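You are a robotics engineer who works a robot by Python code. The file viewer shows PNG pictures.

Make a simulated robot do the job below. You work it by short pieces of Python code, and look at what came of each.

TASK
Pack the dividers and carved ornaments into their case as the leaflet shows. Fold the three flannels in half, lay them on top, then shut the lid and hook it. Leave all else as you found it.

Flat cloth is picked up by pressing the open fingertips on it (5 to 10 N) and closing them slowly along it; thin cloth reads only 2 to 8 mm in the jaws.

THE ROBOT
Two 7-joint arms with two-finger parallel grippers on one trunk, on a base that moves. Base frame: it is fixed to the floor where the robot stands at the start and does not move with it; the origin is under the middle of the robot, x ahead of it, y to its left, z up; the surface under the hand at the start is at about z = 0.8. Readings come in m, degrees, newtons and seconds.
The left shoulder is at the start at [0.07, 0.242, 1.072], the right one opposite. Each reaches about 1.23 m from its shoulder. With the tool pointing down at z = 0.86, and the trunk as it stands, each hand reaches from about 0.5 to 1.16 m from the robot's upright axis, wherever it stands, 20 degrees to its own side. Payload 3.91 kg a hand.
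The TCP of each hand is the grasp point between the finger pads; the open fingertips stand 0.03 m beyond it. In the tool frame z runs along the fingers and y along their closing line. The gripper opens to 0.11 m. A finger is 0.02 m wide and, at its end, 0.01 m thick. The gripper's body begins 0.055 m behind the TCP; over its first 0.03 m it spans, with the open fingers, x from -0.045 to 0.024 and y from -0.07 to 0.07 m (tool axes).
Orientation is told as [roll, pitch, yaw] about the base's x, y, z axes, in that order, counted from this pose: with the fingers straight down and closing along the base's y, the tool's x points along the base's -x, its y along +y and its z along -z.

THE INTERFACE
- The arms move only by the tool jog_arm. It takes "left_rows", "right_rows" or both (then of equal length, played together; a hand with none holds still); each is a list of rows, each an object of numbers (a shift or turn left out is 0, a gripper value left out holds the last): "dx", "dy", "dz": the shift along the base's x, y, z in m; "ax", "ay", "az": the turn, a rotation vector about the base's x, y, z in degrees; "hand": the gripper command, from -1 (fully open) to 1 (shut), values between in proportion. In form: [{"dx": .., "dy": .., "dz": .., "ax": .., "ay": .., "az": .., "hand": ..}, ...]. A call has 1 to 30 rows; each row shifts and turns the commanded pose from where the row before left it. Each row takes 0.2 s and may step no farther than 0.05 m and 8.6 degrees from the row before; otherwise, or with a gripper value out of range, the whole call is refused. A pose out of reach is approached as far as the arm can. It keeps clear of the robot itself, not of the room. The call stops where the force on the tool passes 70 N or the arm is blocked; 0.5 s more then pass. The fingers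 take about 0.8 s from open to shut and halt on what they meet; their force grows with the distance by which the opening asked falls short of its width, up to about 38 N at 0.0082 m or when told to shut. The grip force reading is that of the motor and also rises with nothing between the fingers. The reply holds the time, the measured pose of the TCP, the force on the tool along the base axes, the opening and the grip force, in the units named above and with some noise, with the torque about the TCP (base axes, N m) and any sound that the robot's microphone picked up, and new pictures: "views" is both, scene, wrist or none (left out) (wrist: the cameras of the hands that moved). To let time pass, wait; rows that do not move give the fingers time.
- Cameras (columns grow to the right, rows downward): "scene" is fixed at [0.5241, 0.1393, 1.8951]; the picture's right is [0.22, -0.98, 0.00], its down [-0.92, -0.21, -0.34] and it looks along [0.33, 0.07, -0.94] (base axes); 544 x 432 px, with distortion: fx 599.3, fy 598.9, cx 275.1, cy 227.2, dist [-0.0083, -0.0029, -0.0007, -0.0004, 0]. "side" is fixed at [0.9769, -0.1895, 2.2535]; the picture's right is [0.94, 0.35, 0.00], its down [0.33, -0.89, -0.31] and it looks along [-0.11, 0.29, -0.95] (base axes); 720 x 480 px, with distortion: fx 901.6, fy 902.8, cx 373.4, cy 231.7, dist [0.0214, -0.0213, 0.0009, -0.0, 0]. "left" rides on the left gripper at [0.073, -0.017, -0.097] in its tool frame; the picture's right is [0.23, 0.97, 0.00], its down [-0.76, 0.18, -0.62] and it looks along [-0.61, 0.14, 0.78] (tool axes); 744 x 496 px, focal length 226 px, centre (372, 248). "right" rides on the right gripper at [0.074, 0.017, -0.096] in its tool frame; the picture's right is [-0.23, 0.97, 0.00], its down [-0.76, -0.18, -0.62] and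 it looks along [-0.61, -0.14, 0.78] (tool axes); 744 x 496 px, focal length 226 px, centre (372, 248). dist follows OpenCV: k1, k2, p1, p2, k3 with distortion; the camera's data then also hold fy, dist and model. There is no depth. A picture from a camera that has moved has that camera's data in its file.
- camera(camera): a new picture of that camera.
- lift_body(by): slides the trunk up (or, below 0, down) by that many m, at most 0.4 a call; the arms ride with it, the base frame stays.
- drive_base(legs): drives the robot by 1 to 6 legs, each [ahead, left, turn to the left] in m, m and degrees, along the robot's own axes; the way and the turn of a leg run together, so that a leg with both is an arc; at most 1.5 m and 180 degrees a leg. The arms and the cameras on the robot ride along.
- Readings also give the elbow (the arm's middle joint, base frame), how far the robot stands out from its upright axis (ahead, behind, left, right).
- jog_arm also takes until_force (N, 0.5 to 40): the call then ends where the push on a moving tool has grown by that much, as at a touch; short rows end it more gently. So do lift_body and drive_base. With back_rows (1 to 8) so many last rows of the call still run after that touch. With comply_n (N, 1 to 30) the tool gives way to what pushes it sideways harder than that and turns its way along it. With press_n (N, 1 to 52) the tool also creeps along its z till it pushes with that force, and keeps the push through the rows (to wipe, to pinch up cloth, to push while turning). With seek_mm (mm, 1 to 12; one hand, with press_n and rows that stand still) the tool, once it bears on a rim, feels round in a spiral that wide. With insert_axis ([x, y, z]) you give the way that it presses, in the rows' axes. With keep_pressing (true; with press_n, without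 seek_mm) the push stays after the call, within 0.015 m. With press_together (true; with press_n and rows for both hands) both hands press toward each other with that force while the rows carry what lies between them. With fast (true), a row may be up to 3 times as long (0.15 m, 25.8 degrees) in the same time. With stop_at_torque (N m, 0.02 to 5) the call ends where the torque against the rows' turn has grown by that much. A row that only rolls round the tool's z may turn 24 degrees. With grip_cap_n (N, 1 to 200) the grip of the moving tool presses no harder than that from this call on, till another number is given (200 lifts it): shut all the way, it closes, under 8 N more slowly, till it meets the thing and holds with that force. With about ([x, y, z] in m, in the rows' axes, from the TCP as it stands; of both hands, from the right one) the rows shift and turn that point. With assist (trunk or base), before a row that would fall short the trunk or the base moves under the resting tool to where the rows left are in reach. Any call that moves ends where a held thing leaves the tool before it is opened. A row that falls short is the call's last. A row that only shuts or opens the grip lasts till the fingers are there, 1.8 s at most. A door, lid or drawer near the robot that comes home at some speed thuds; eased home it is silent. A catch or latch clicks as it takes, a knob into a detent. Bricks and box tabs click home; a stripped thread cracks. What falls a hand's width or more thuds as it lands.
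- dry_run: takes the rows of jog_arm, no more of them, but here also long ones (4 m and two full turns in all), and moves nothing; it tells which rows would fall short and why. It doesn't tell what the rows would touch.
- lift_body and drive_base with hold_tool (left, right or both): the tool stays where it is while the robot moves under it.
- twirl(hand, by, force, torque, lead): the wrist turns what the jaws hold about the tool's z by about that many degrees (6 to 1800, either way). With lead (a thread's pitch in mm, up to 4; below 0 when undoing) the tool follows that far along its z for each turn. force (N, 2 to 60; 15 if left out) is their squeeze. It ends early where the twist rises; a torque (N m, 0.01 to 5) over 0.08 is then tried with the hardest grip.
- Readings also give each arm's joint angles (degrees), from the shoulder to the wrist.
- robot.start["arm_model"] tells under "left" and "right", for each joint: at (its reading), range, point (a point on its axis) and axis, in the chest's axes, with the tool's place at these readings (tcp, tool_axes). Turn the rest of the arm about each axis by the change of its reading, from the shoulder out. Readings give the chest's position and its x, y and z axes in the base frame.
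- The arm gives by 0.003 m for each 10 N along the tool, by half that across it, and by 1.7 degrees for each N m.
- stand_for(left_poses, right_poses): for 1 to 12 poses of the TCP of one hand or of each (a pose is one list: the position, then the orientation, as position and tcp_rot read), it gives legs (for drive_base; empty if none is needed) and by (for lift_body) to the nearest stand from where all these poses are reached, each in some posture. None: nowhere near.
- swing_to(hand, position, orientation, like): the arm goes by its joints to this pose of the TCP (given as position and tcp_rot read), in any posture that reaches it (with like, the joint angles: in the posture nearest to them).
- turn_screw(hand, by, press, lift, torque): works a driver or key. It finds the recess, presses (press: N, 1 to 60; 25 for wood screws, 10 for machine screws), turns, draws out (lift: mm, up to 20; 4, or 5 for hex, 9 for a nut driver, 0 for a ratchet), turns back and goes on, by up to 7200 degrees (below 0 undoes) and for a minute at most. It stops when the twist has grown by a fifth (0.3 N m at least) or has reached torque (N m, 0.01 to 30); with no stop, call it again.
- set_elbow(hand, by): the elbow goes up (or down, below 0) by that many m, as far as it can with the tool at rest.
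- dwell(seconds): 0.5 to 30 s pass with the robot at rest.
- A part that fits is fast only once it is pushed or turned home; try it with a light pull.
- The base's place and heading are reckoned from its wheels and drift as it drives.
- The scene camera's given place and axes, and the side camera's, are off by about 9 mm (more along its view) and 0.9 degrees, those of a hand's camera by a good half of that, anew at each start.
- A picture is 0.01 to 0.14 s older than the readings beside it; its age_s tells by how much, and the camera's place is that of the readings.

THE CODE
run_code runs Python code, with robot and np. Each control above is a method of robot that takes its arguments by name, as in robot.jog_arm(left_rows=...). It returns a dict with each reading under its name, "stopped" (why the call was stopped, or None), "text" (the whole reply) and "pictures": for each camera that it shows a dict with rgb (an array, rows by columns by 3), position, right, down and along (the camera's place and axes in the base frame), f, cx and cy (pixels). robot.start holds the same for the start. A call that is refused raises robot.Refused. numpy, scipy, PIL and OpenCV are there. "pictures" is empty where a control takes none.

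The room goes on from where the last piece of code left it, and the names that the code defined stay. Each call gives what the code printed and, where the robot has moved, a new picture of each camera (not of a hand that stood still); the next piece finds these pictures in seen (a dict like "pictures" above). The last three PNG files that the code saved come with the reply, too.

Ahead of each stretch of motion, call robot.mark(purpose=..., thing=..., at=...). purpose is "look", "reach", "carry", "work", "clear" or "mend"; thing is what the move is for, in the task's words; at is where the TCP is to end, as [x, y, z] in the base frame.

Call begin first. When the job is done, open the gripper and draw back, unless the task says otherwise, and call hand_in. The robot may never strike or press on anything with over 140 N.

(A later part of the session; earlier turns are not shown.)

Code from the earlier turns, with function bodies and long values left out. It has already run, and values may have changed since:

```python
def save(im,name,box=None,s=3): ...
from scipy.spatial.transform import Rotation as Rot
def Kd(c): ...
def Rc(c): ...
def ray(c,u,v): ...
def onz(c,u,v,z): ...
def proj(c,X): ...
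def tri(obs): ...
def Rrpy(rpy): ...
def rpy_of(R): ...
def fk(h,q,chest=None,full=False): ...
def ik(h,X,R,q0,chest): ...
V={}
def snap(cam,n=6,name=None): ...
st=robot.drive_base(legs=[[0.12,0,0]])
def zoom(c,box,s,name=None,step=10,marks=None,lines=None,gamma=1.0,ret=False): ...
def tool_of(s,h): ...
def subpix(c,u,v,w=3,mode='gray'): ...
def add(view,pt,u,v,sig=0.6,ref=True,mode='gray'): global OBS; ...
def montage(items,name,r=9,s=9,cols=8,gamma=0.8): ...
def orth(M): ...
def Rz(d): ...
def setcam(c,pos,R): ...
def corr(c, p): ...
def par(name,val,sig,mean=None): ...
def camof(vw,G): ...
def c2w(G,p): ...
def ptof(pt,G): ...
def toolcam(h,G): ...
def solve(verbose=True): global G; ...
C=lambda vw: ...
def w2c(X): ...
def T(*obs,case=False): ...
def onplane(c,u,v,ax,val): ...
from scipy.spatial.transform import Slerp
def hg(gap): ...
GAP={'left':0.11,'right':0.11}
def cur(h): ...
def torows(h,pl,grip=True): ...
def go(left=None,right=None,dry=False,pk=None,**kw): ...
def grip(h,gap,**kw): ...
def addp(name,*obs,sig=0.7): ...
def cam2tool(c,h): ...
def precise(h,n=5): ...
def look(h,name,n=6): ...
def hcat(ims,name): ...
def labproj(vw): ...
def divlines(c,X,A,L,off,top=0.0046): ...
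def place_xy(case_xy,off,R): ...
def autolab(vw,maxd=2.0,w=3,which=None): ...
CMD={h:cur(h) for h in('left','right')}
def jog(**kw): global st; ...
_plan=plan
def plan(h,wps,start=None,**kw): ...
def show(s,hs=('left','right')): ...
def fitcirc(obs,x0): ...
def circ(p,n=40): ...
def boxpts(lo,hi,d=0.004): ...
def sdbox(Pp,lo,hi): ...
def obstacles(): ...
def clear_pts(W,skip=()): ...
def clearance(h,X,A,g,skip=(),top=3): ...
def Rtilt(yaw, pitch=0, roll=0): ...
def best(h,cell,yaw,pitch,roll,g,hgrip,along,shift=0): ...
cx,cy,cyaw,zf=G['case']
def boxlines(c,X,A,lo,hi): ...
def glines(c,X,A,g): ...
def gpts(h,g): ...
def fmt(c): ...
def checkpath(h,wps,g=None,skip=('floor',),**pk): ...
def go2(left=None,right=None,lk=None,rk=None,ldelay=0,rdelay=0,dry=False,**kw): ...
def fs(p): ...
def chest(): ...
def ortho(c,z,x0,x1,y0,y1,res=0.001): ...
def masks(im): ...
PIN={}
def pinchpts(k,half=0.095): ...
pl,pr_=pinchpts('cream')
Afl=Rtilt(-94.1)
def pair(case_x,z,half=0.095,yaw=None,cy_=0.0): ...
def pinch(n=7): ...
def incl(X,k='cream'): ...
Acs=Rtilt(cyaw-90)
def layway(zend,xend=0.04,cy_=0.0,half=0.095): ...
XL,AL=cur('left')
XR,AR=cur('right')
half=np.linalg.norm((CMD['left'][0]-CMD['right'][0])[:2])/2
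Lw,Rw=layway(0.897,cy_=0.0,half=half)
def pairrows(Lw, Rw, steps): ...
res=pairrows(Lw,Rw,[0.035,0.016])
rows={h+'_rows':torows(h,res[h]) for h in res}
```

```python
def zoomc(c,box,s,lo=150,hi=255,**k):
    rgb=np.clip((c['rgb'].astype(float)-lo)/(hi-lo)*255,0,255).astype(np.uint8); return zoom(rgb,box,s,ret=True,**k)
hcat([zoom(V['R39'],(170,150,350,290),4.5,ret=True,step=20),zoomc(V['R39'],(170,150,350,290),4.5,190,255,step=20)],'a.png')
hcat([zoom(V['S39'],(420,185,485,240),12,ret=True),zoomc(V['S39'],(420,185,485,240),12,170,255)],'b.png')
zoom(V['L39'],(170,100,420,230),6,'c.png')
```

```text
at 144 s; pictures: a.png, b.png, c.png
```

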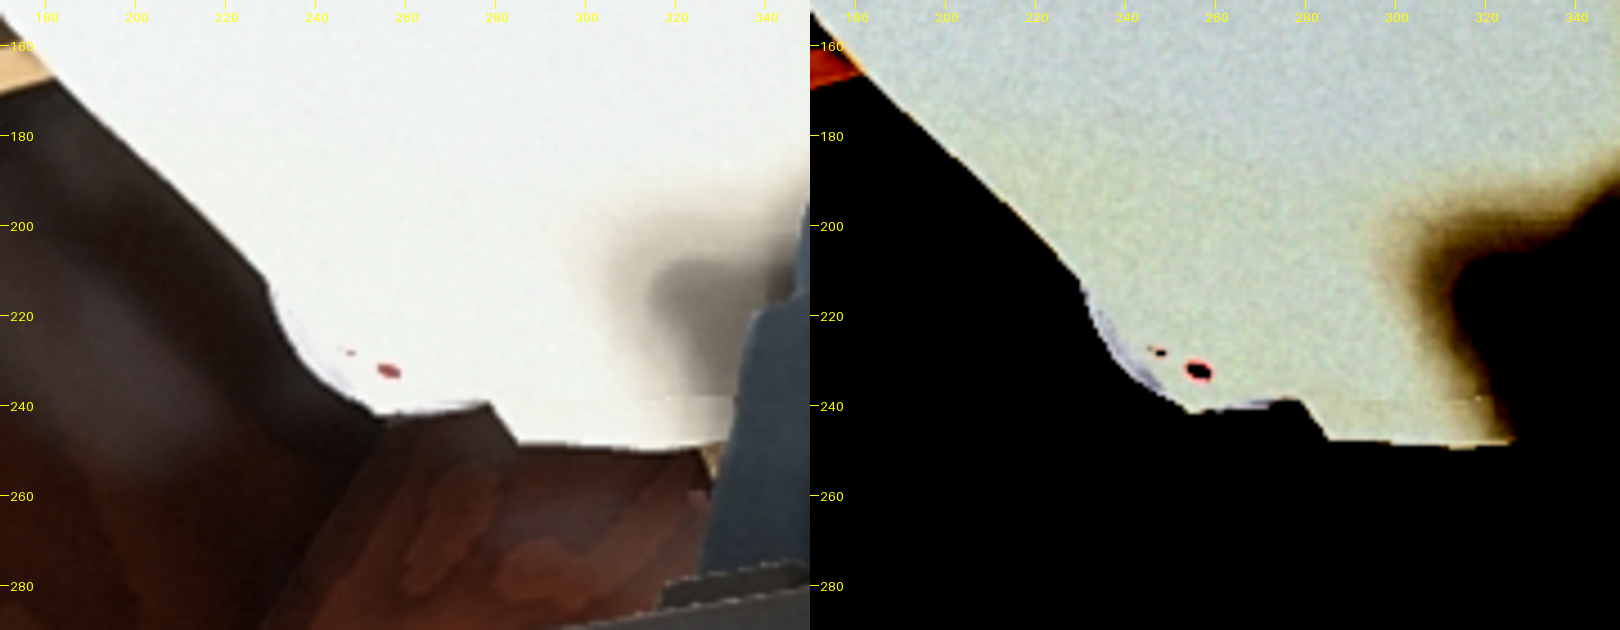

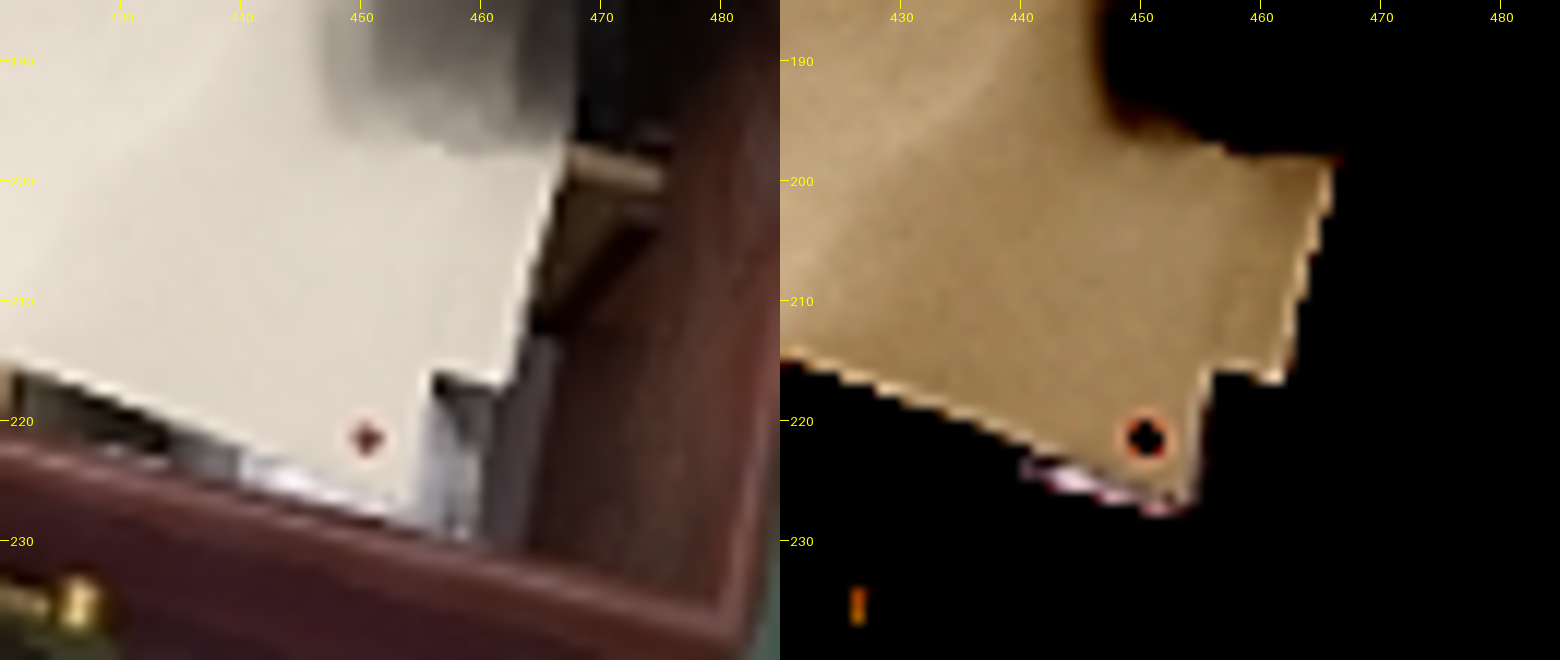

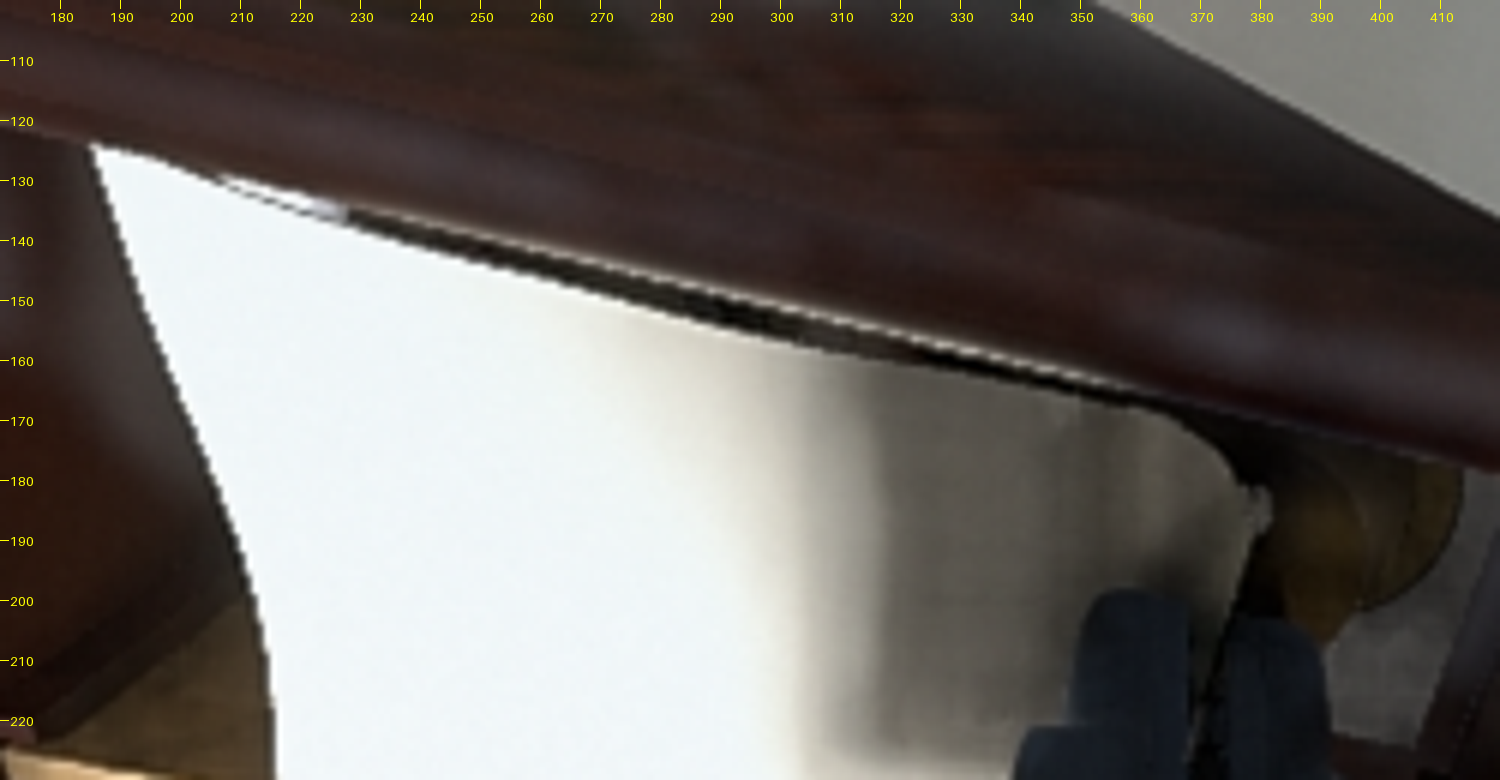

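```python
XL,AL=cur('left'); XR,AR=cur('right')
robot.mark(purpose='clear',thing='cream flannel',at=(XR+[0,0,0.09]).tolist())
jog(left_rows=[dict(hand=hg(0.018))],right_rows=[dict(hand=hg(0.018))])
go(left=[(XL+[0,0,0.03],),(XL+[-0.012,0,0.085],)],right=[(XR+[0,0,0.03],),(XR+[-0.012,0,0.085],)],pk=dict(step=0.02))
look('left','L40'); look('right','R40'); snap('scene',6,'S40'); snap('side',6,'D40')
hcat([zoom(V['S40'],(300,90,510,260),4,gamma=0.9,step=50,ret=True),zoom(V['D40'],(335,280,560,480),3.4,gamma=0.9,step=50,ret=True)],'a.png')
hcat([zoom(V['L40'],(200,60,460,290),3,gamma=0.9,step=50,ret=True),zoom(V['R40'],(200,0,460,290),3,gamma=0.9,step=50,ret=True)],'b.png')
```

```text
left [1.0675, 0.1023, 0.8944] [-0.4, 0.0, -93.2] F [0.2, -0.2, 0.3] T [0.04, 0.01, 0.0] gap 0.0182 grip 0.1 q [98.4, 25.3, -101.7, 73.6, 99.3, -84.2, -46.1]
right [1.0558, -0.0859, 0.8947] [0.0, 0.0, -93.3] F [0.4, 0.3, -0.2] T [-0.03, 0.05, 0.0] gap 0.0182 grip 0.0 q [99.0, 25.2, -102.3, 75.8, -80.5, 83.4, -37.3]
  t 145.1 stopped None []
left [1.0548, 0.1023, 0.9784] [-0.4, 0.0, -93.2] F [-0.4, -0.1, 0.1] T [0.01, -0.05, 0.0] gap 0.0182 grip 0.0 q [102.8, 26.1, -99.5, 75.1, 101.8, -89.1, -45.3]
right [1.0461, -0.0857, 0.9773] [0.0, 0.0, -93.3] F [0.3, 0.5, 0.2] T [-0.06, 0.04, 0.0] gap 0.0182 grip 0.0 q [103.2, 25.7, -100.0, 76.6, -78.0, 88.3, -36.9]
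  t 146.8 stopped None []
at 147 s; pictures: scene, right, left, side, a.png, b.png
```

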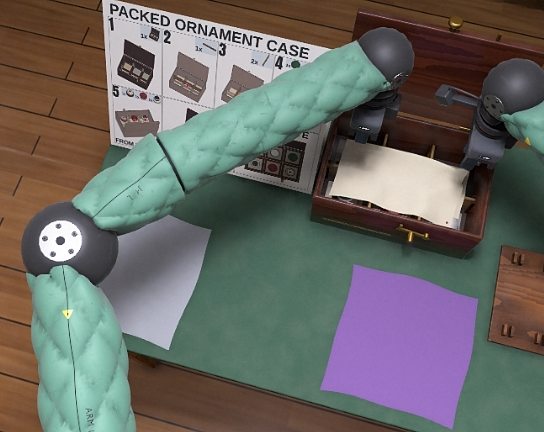

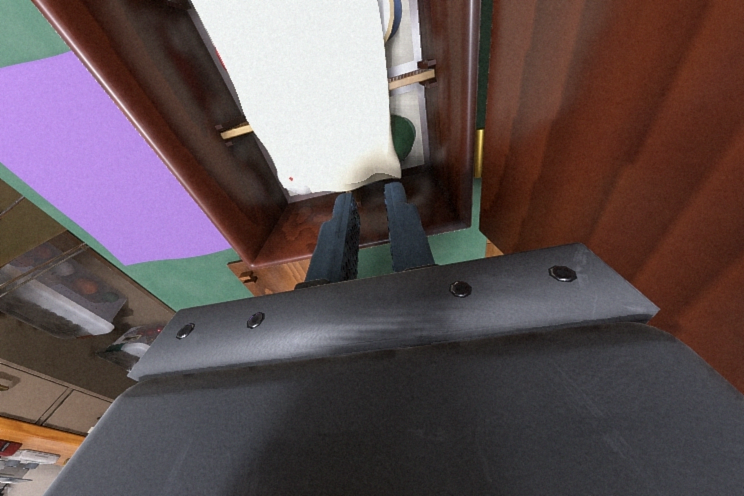

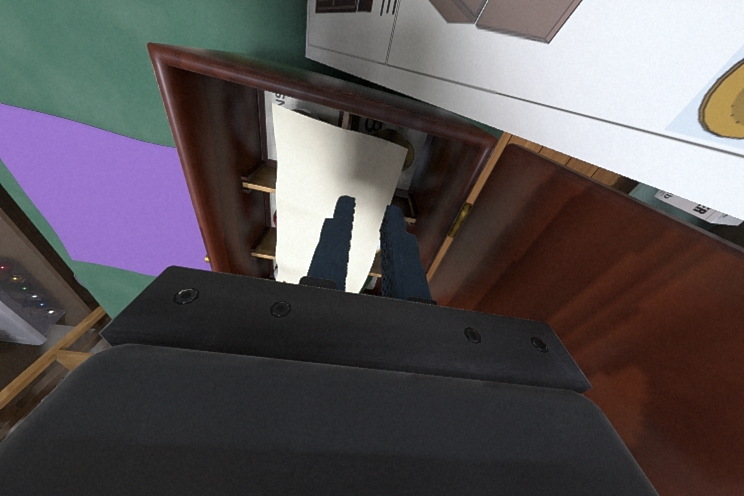

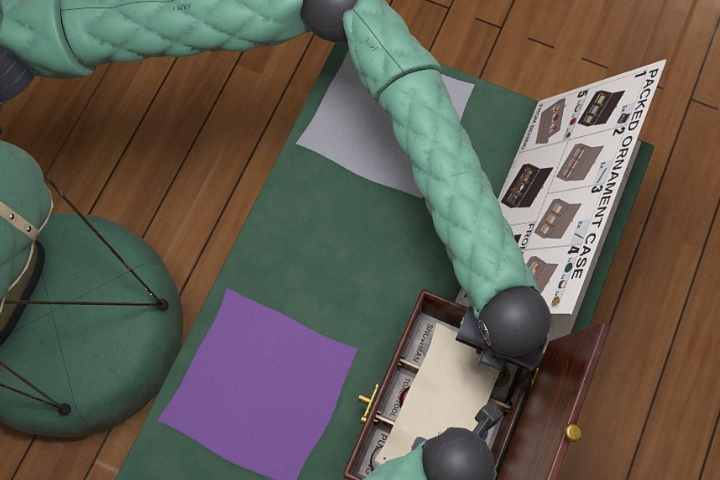

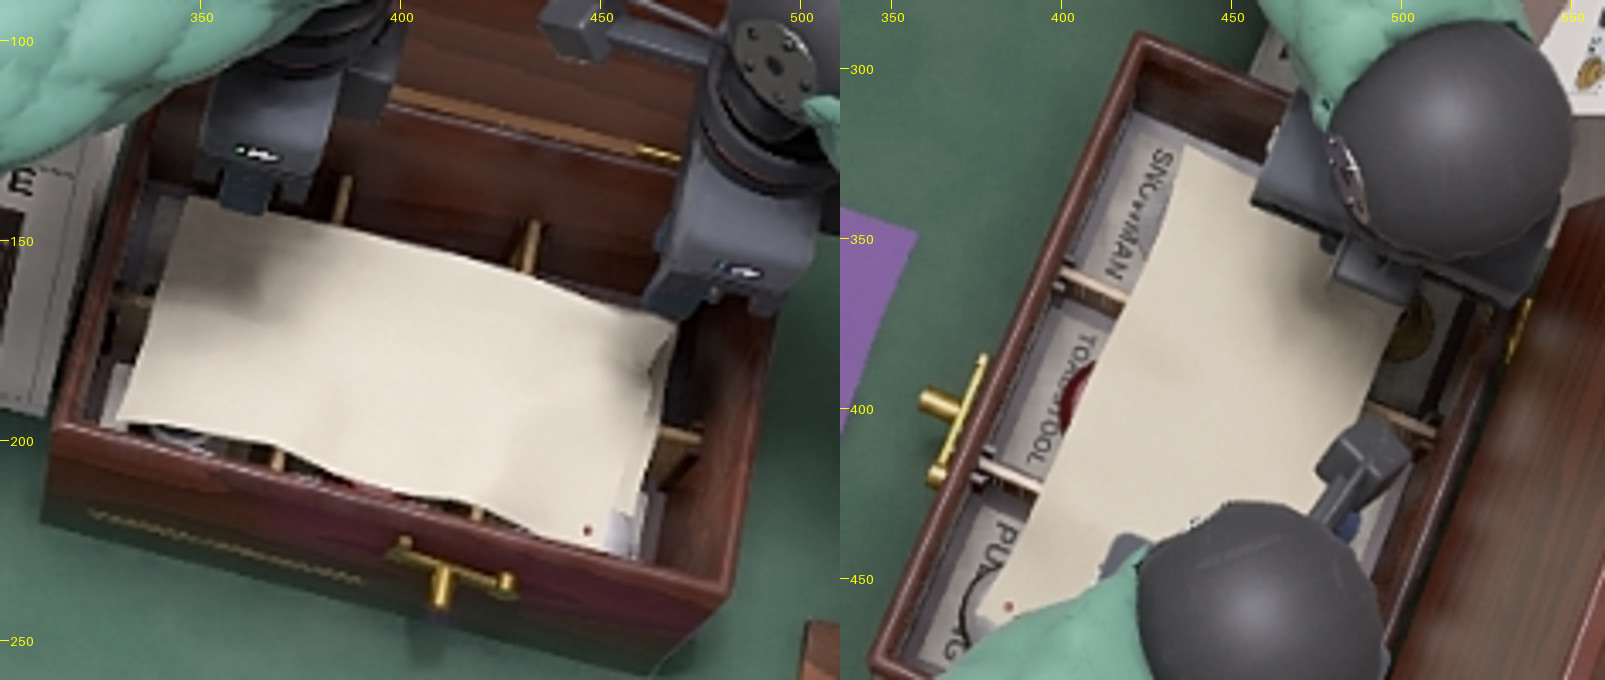

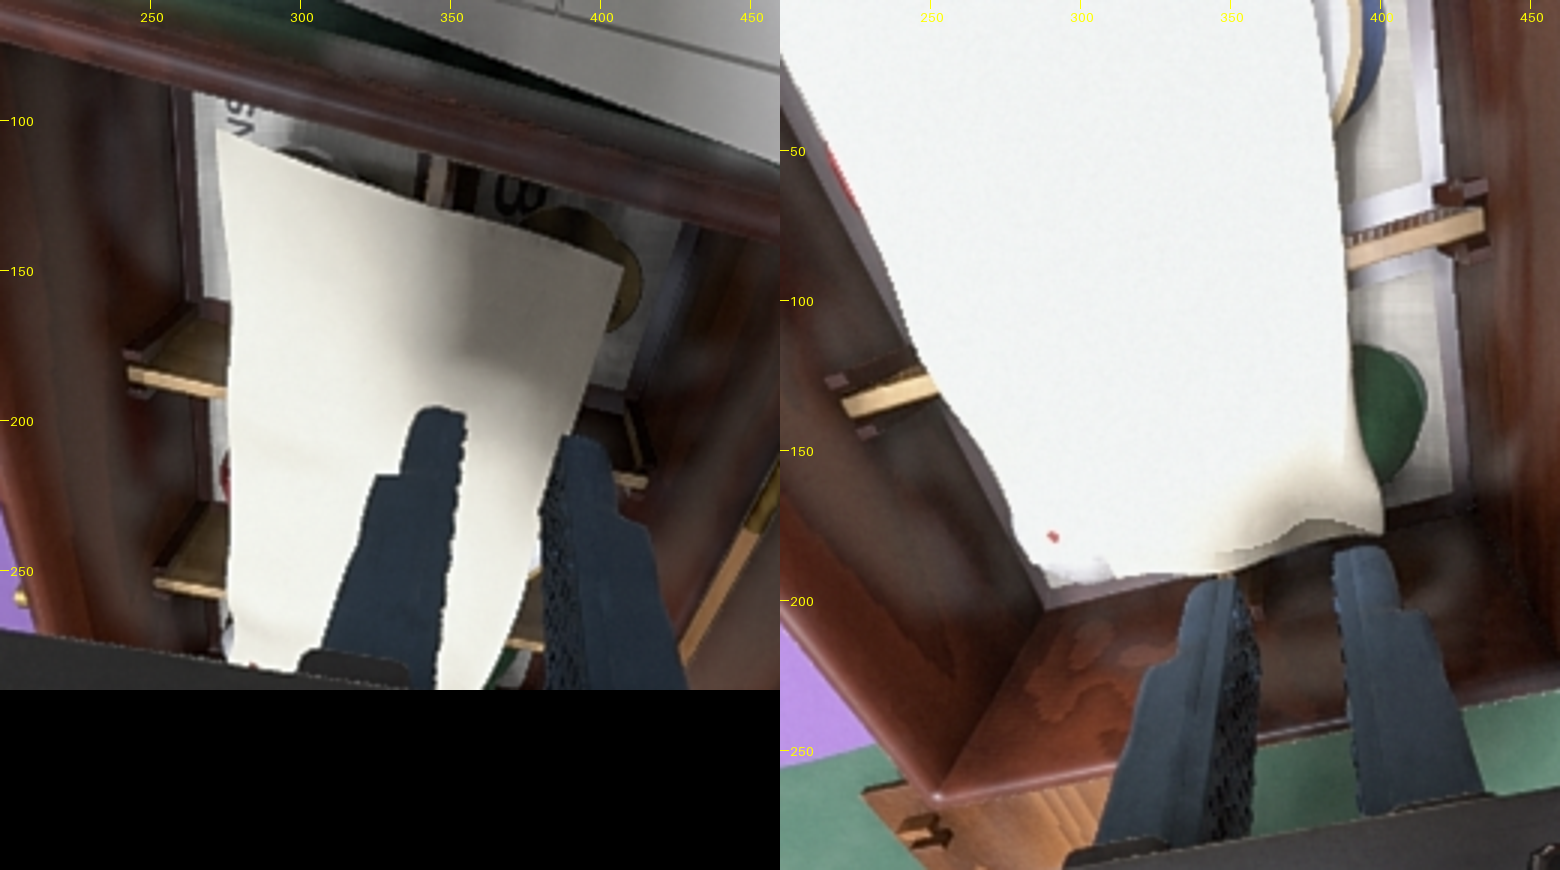

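```python
def pinchpts2(k,aL,aR,half=0.095):
    p=PIN[k]; c=p['c']-0.002*p['v']
    return np.r_[c+half*p['v']+aL*p['u'],0],np.r_[c-half*p['v']+aR*p['u'],0]
pl,pr_=pinchpts2('purple',-0.001,-0.0035)
Lw=[(pl+[0.03,0,0.985],Afl,0.05),(pl+[0,0,0.92],),(pl+[0,0,0.834],)]
Rw=[(pr_+[0.03,0,0.985],Afl,0.05),(pr_+[0,0,0.92],),(pr_+[0,0,0.834],)]
print(checkpath('left',Lw,rad=[0.04,0.02]),checkpath('right',Rw,rad=[0.04,0.02]))
robot.mark(purpose='reach',thing='purple flannel',at=(pr_+[0,0,0.83]).tolist())
go(left=Lw,right=Rw,pk=dict(rad=[0.04,0.02]))
look('left','L41'); look('right','R41'); snap('scene',6,'S41'); snap('side',6,'D41')
robot.mark(purpose='work',thing='purple flannel',at=(pr_+[0,0,0.828]).tolist())
pinch()
look('left','L42'); look('right','R42')
hcat([zoom(V['S41'],(300,90,510,260),4,gamma=0.9,step=50,ret=True),zoom(V['D41'],(335,280,560,480),3.4,gamma=0.9,step=50,ret=True)],'a.png')
```

```text
[(5.5, 'fing', 'table', 12), (18.5, 'fing', 'table', 11), (33.2, 'fing', 'wF', 2)] [(5.5, 'fing', 'table', 12), (18.7, 'fing', 'table', 11), (32.6, 'fing', 'wF', 2)]
left [0.738, 0.0492, 0.8333] [-0.2, 0.1, -93.9] F [-0.2, -0.2, 0.2] T [0.02, -0.03, 0.01] gap 0.0493 grip 0.0 q [99.3, 35.9, -105.6, 121.4, 90.8, -77.5, -9.5]
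right [0.7219, -0.1408, 0.8337] [0.0, 0.0, -94.2] F [0.3, 0.1, -0.3] T [-0.01, 0.03, 0.0] gap 0.0483 grip 0.0 q [100.2, 46.9, -107.0, 126.8, -90.7, 78.1, -6.8]
  t 150.6 stopped None []
left [0.7386, 0.0493, 0.8308] [0.0, 0.1, -93.9] F [2.2, -0.1, 9.7] T [0.08, -0.08, -0.02] gap 0.0022 grip 37.9 q [98.9, 35.8, -105.5, 121.3, 90.3, -77.5, -9.5]
right [0.7219, -0.1399, 0.8315] [0.3, 0.3, -93.7] F [0.5, 2.0, 5.1] T [0.09, 0.04, 0.07] gap 0.0026 grip 35.2 q [99.8, 47.0, -106.9, 126.8, -91.2, 77.8, -7.2]
  t 154.8 stopped None []
at 155 s; pictures: scene, right, left, side, a.png
```

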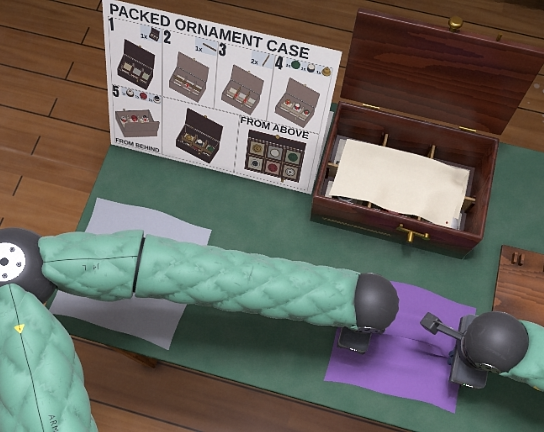

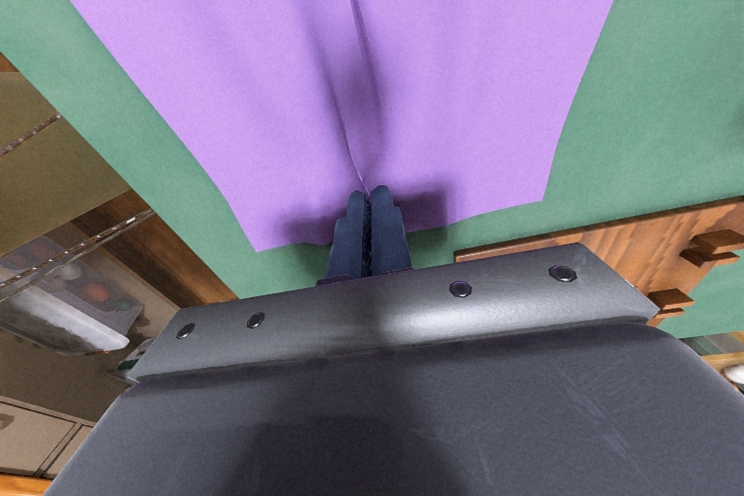

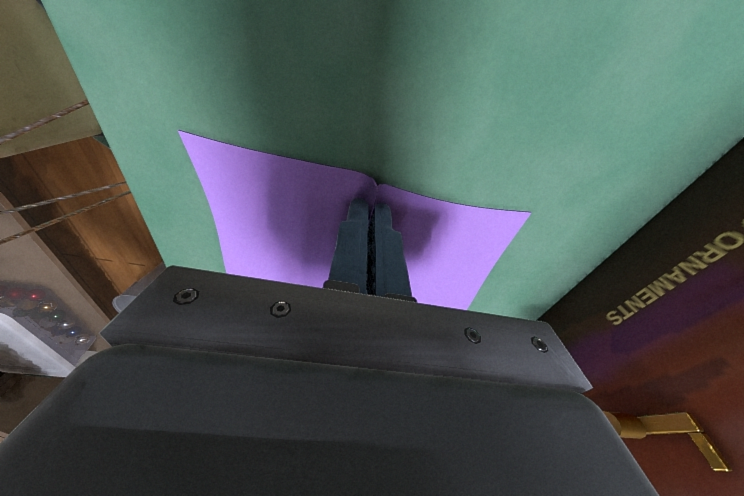

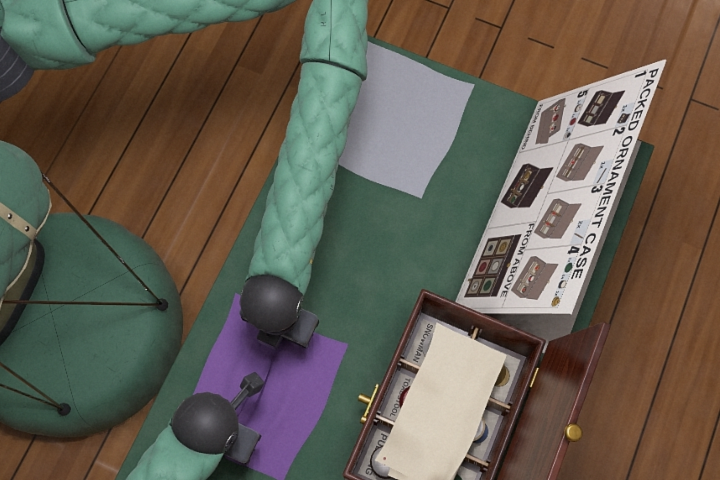

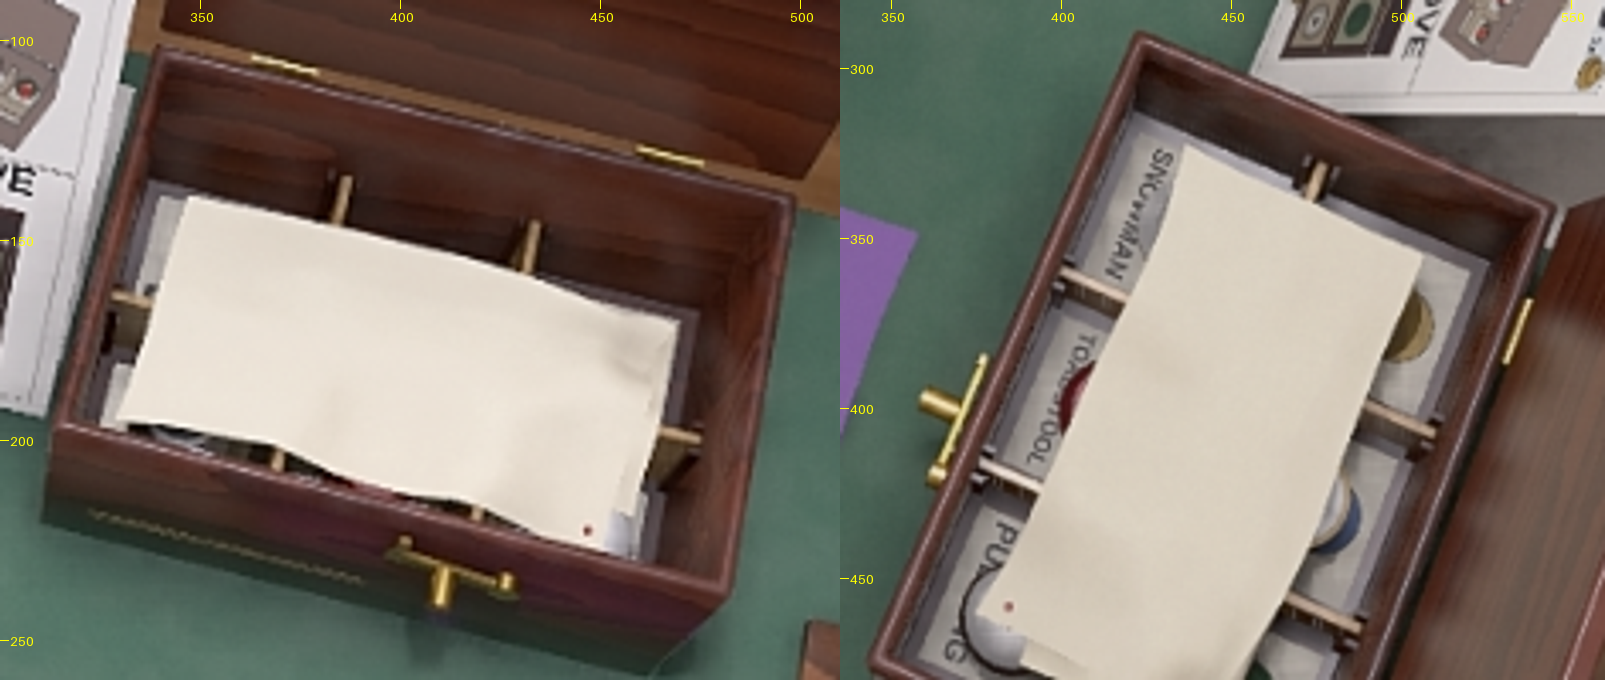

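```python
def halves(k,vw,h,near,far,mode='purple'):
    o=[]
    for u_,v_ in(near,far):
        p=subpix(V[vw],u_,v_,4,mode); p=p if np.hypot(p[0]-u_,p[1]-v_)<4 else (u_,v_)
        o.append(incl(onz(C(vw),p[0],p[1],0.8),k))
    t=incl(cur(h)[0],k); print(h,'tcp',t,'corners',o,'near %.4f far %.4f'%(t[0]-o[0][0],o[1][0]-t[0]))
halves('purple','R42','right',(256,252),(544,199)); halves('purple','L42','left',(178,129),(531,212))
print([w2c(onz(C('S41'),a,b,0.857)) for a,b in((346.5,138.5),(329,194.5),(470,170),(452,228),(460,218.5))])
hcat([zoom(V['L42'],(270,110,470,310),4,gamma=0.8,step=50,ret=True),zoom(V['R42'],(270,60,470,260),4,gamma=1.5,step=50,ret=True)],'a.png')
```

```text
right tcp [-0.0016 -0.0962] corners [array([-0.0918, -0.1162]), array([ 0.1017, -0.1198])] near 0.0902 far 0.1033
left tcp [-0.0004  0.0927] corners [array([-0.1045,  0.1174]), array([0.0996, 0.1175])] near 0.1041 far 0.1000
[array([0.0606, 0.12  , 0.857 ]), array([-0.0621,  0.1248,  0.857 ]), array([ 0.0577, -0.1215,  0.857 ]), array([-0.0668, -0.1087,  0.857 ]), array([-0.0445, -0.1197,  0.857 ])]
at 155 s; pictures: a.png
```

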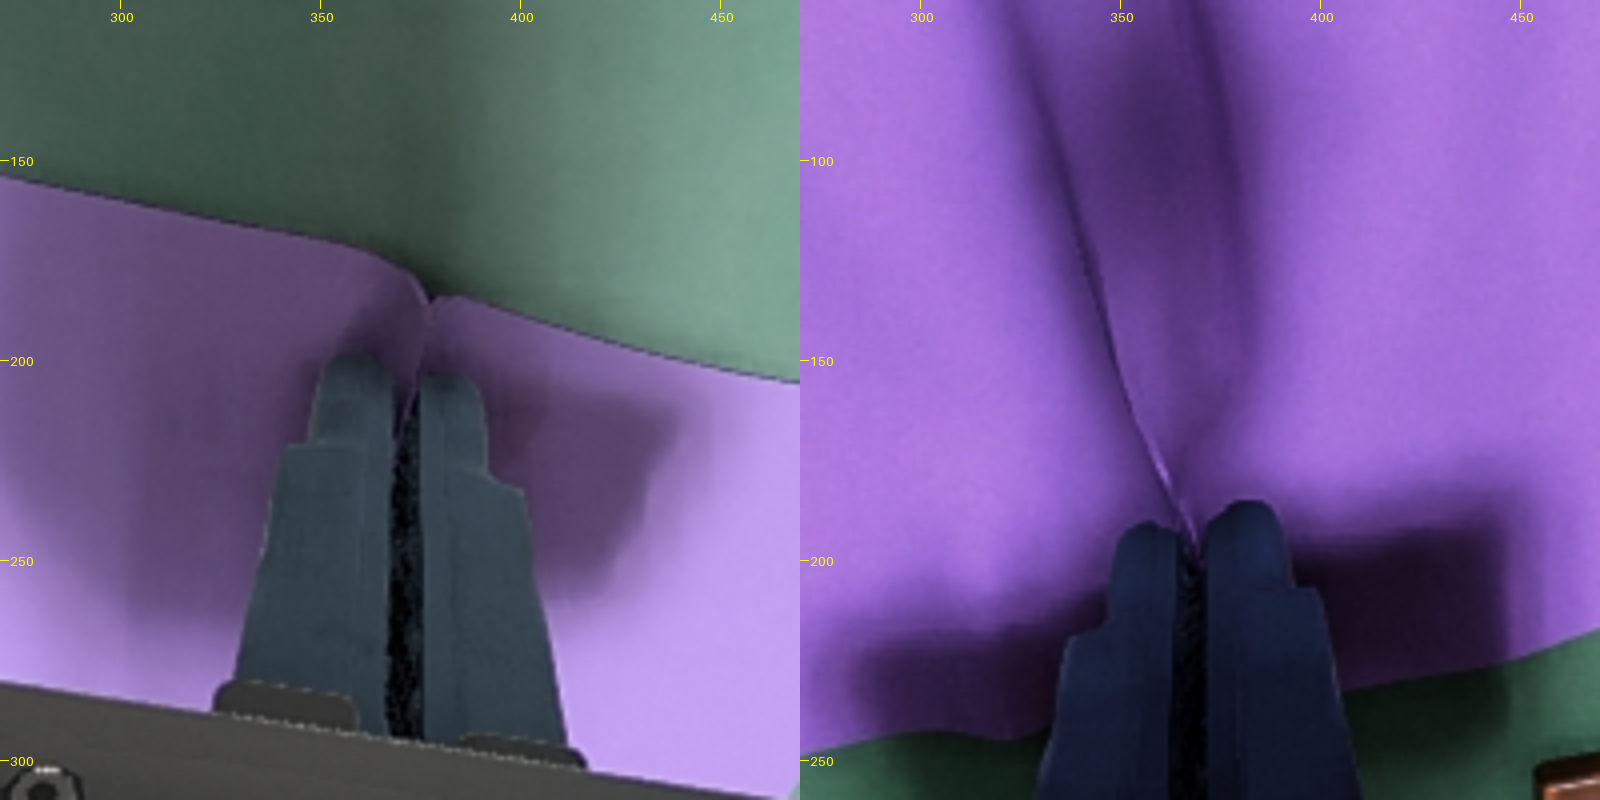

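```python
XL,AL=cur('left'); XR,AR=cur('right')
robot.mark(purpose='work',thing='purple flannel',at=[float(XR[0]),float(XR[1]),0.98])
r=go(left=[(XL+[0,0,0.15],)],right=[(XR+[0,0,0.15],)],pk=dict(step=0.022))
look('left','L43',2); look('right','R43',2)
ok=(not r['stopped']) and min(st['left_finger_gap'],st['right_finger_gap'])>0.0015
hcat([zoom(V['L43'],(270,0,470,310),3,step=50,ret=True),zoom(V['R43'],(270,0,470,310),3,step=50,ret=True)],'b.png')
if ok:
    half=np.linalg.norm((CMD['left'][0]-CMD['right'][0])[:2])/2-0.0003; print(half)
    Lw,Rw=layway(0.903,cy_=0.0,half=half)
    res=pairrows(Lw,Rw,[0.035,0.016]); rows={h+'_rows':torows(h,res[h]) for h in res}
    robot.mark(purpose='carry',thing='purple flannel',at=Rw[-1][0].tolist())
    jog(**rows)
    look('left','L44'); look('right','R44'); snap('scene',6,'S44'); snap('side',6,'D44')
    hcat([zoom(V['S44'],(300,90,510,260),4,gamma=0.8,step=50,ret=True),zoom(V['D44'],(335,280,560,480),3.4,gamma=0.8,step=50,ret=True)],'a.png')
```

```text
left [0.7383, 0.0485, 0.9782] [-0.3, 0.0, -93.9] F [0.0, -1.1, 0.2] T [0.05, 0.01, -0.02] gap 0.0022 grip 38.2 q [107.5, 36.8, -97.7, 120.5, 103.3, -85.5, -11.7]
right [0.7234, -0.1397, 0.9787] [0.2, 0.2, -93.8] F [-0.1, 0.6, -0.1] T [0.01, -0.01, 0.01] gap 0.0022 grip 35.4 q [109.6, 47.6, -99.7, 125.8, -77.2, 86.0, -9.5]
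  t 157.1 stopped None []
0.09412995364951737
left [1.0667, 0.1026, 0.9001] [0.0, 0.1, -93.5] F [-0.1, -1.3, 0.2] T [-0.01, 0.01, -0.01] gap 0.0022 grip 38.1 q [98.5, 25.5, -101.2, 74.0, 98.9, -84.5, -46.1]
right [1.0567, -0.0856, 0.8999] [-0.3, -0.5, -93.2] F [0.2, 1.2, 0.3] T [0.04, 0.06, 0.01] gap 0.0022 grip 35.3 q [98.7, 25.0, -101.3, 75.3, -81.0, 84.7, -37.5]
  t 162.8 stopped None []
at 163 s; pictures: scene, right, left, side, b.png, a.png
```

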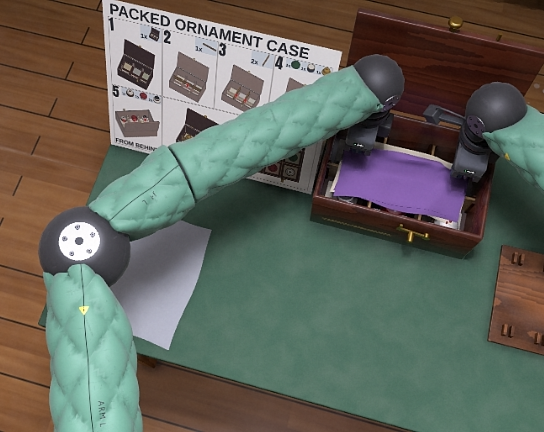

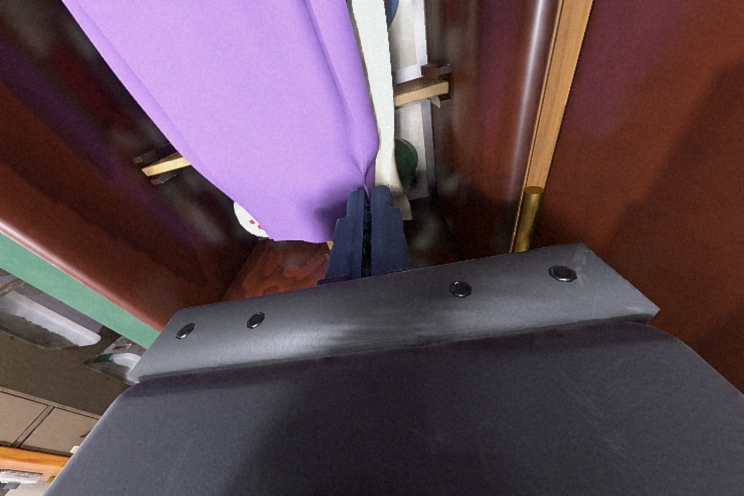

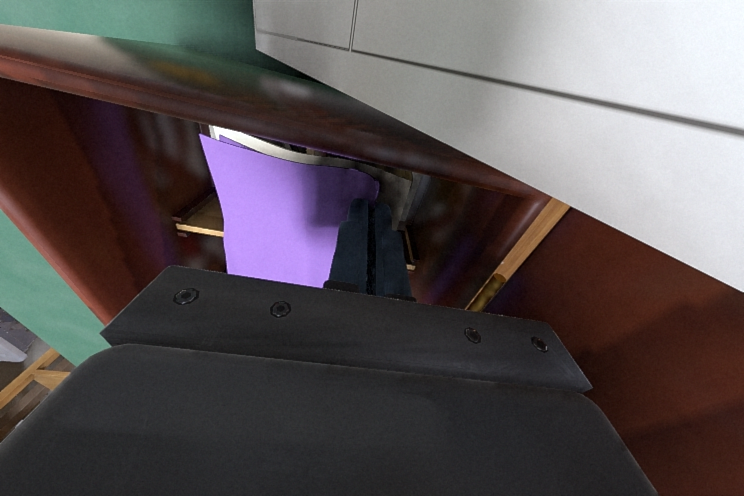

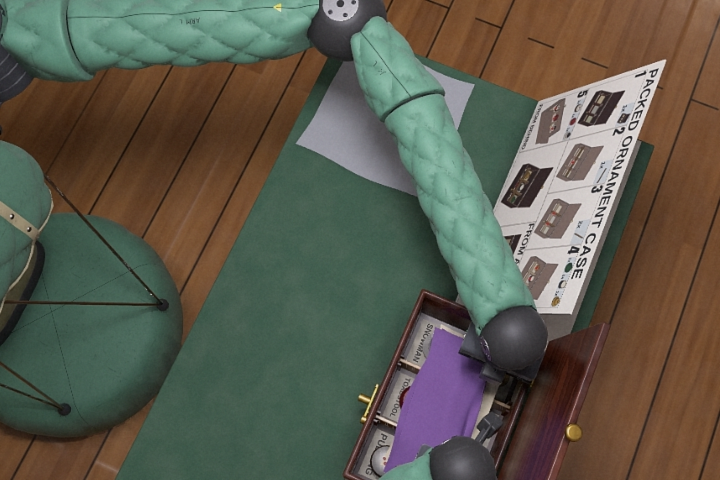

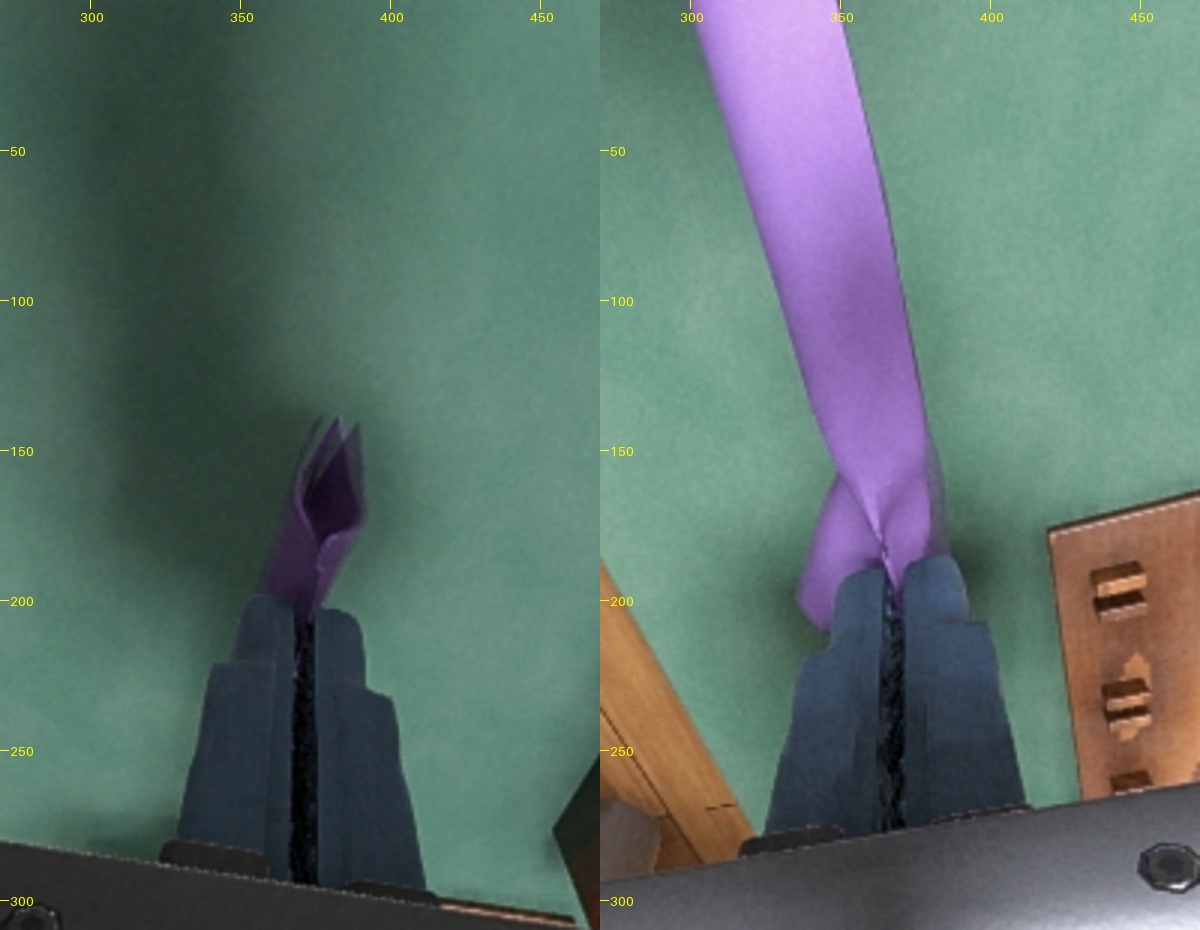

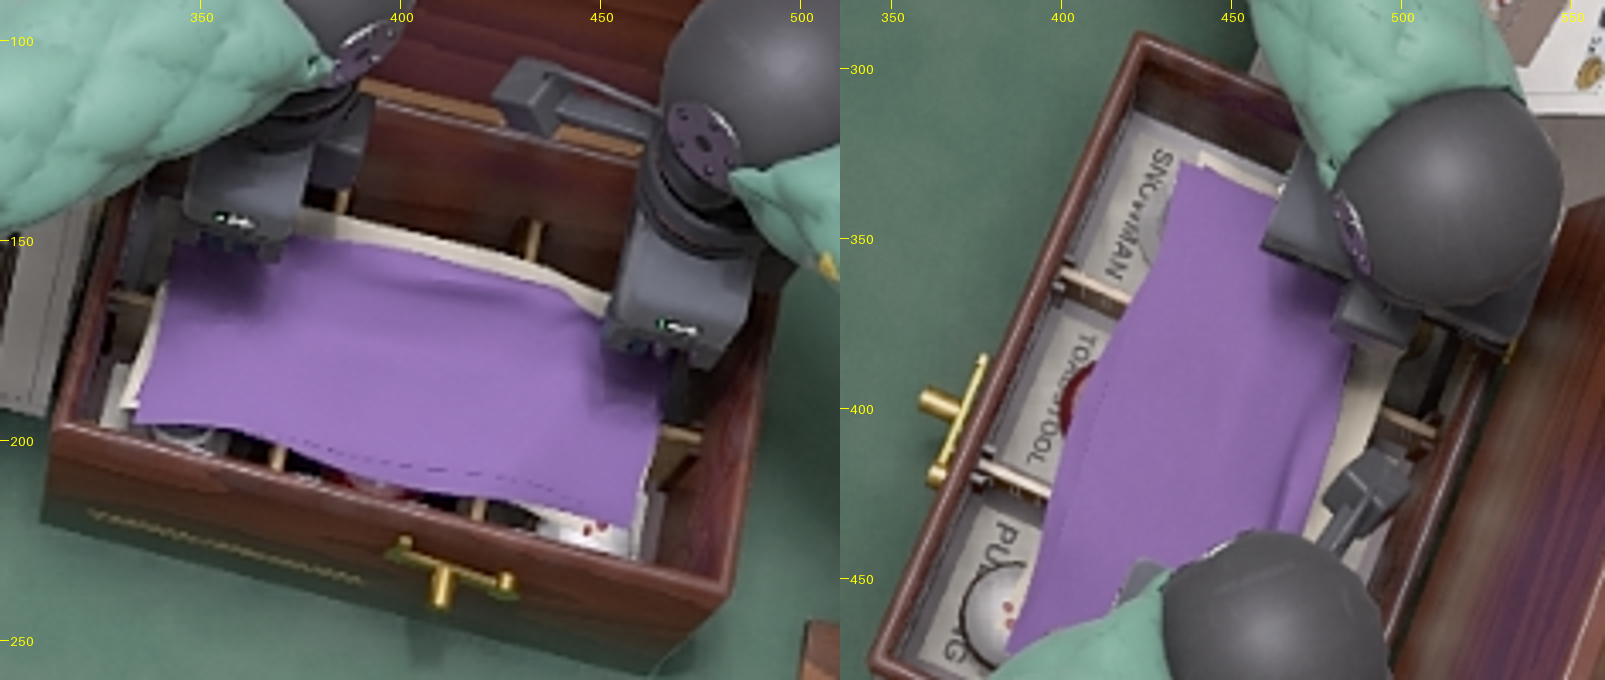

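```python
zoom(V['L44'],(170,100,440,240),5.5,'a.png',gamma=0.8)
zoom(V['R44'],(160,110,440,270),5.2,'b.png',gamma=0.9)
hcat([zoom(V['S44'],(415,185,485,240),11,ret=True),zoom(V['D44'],(370,415,420,475),11,ret=True)],'c.png')
```

```text
at 163 s; pictures: a.png, b.png, c.png
```

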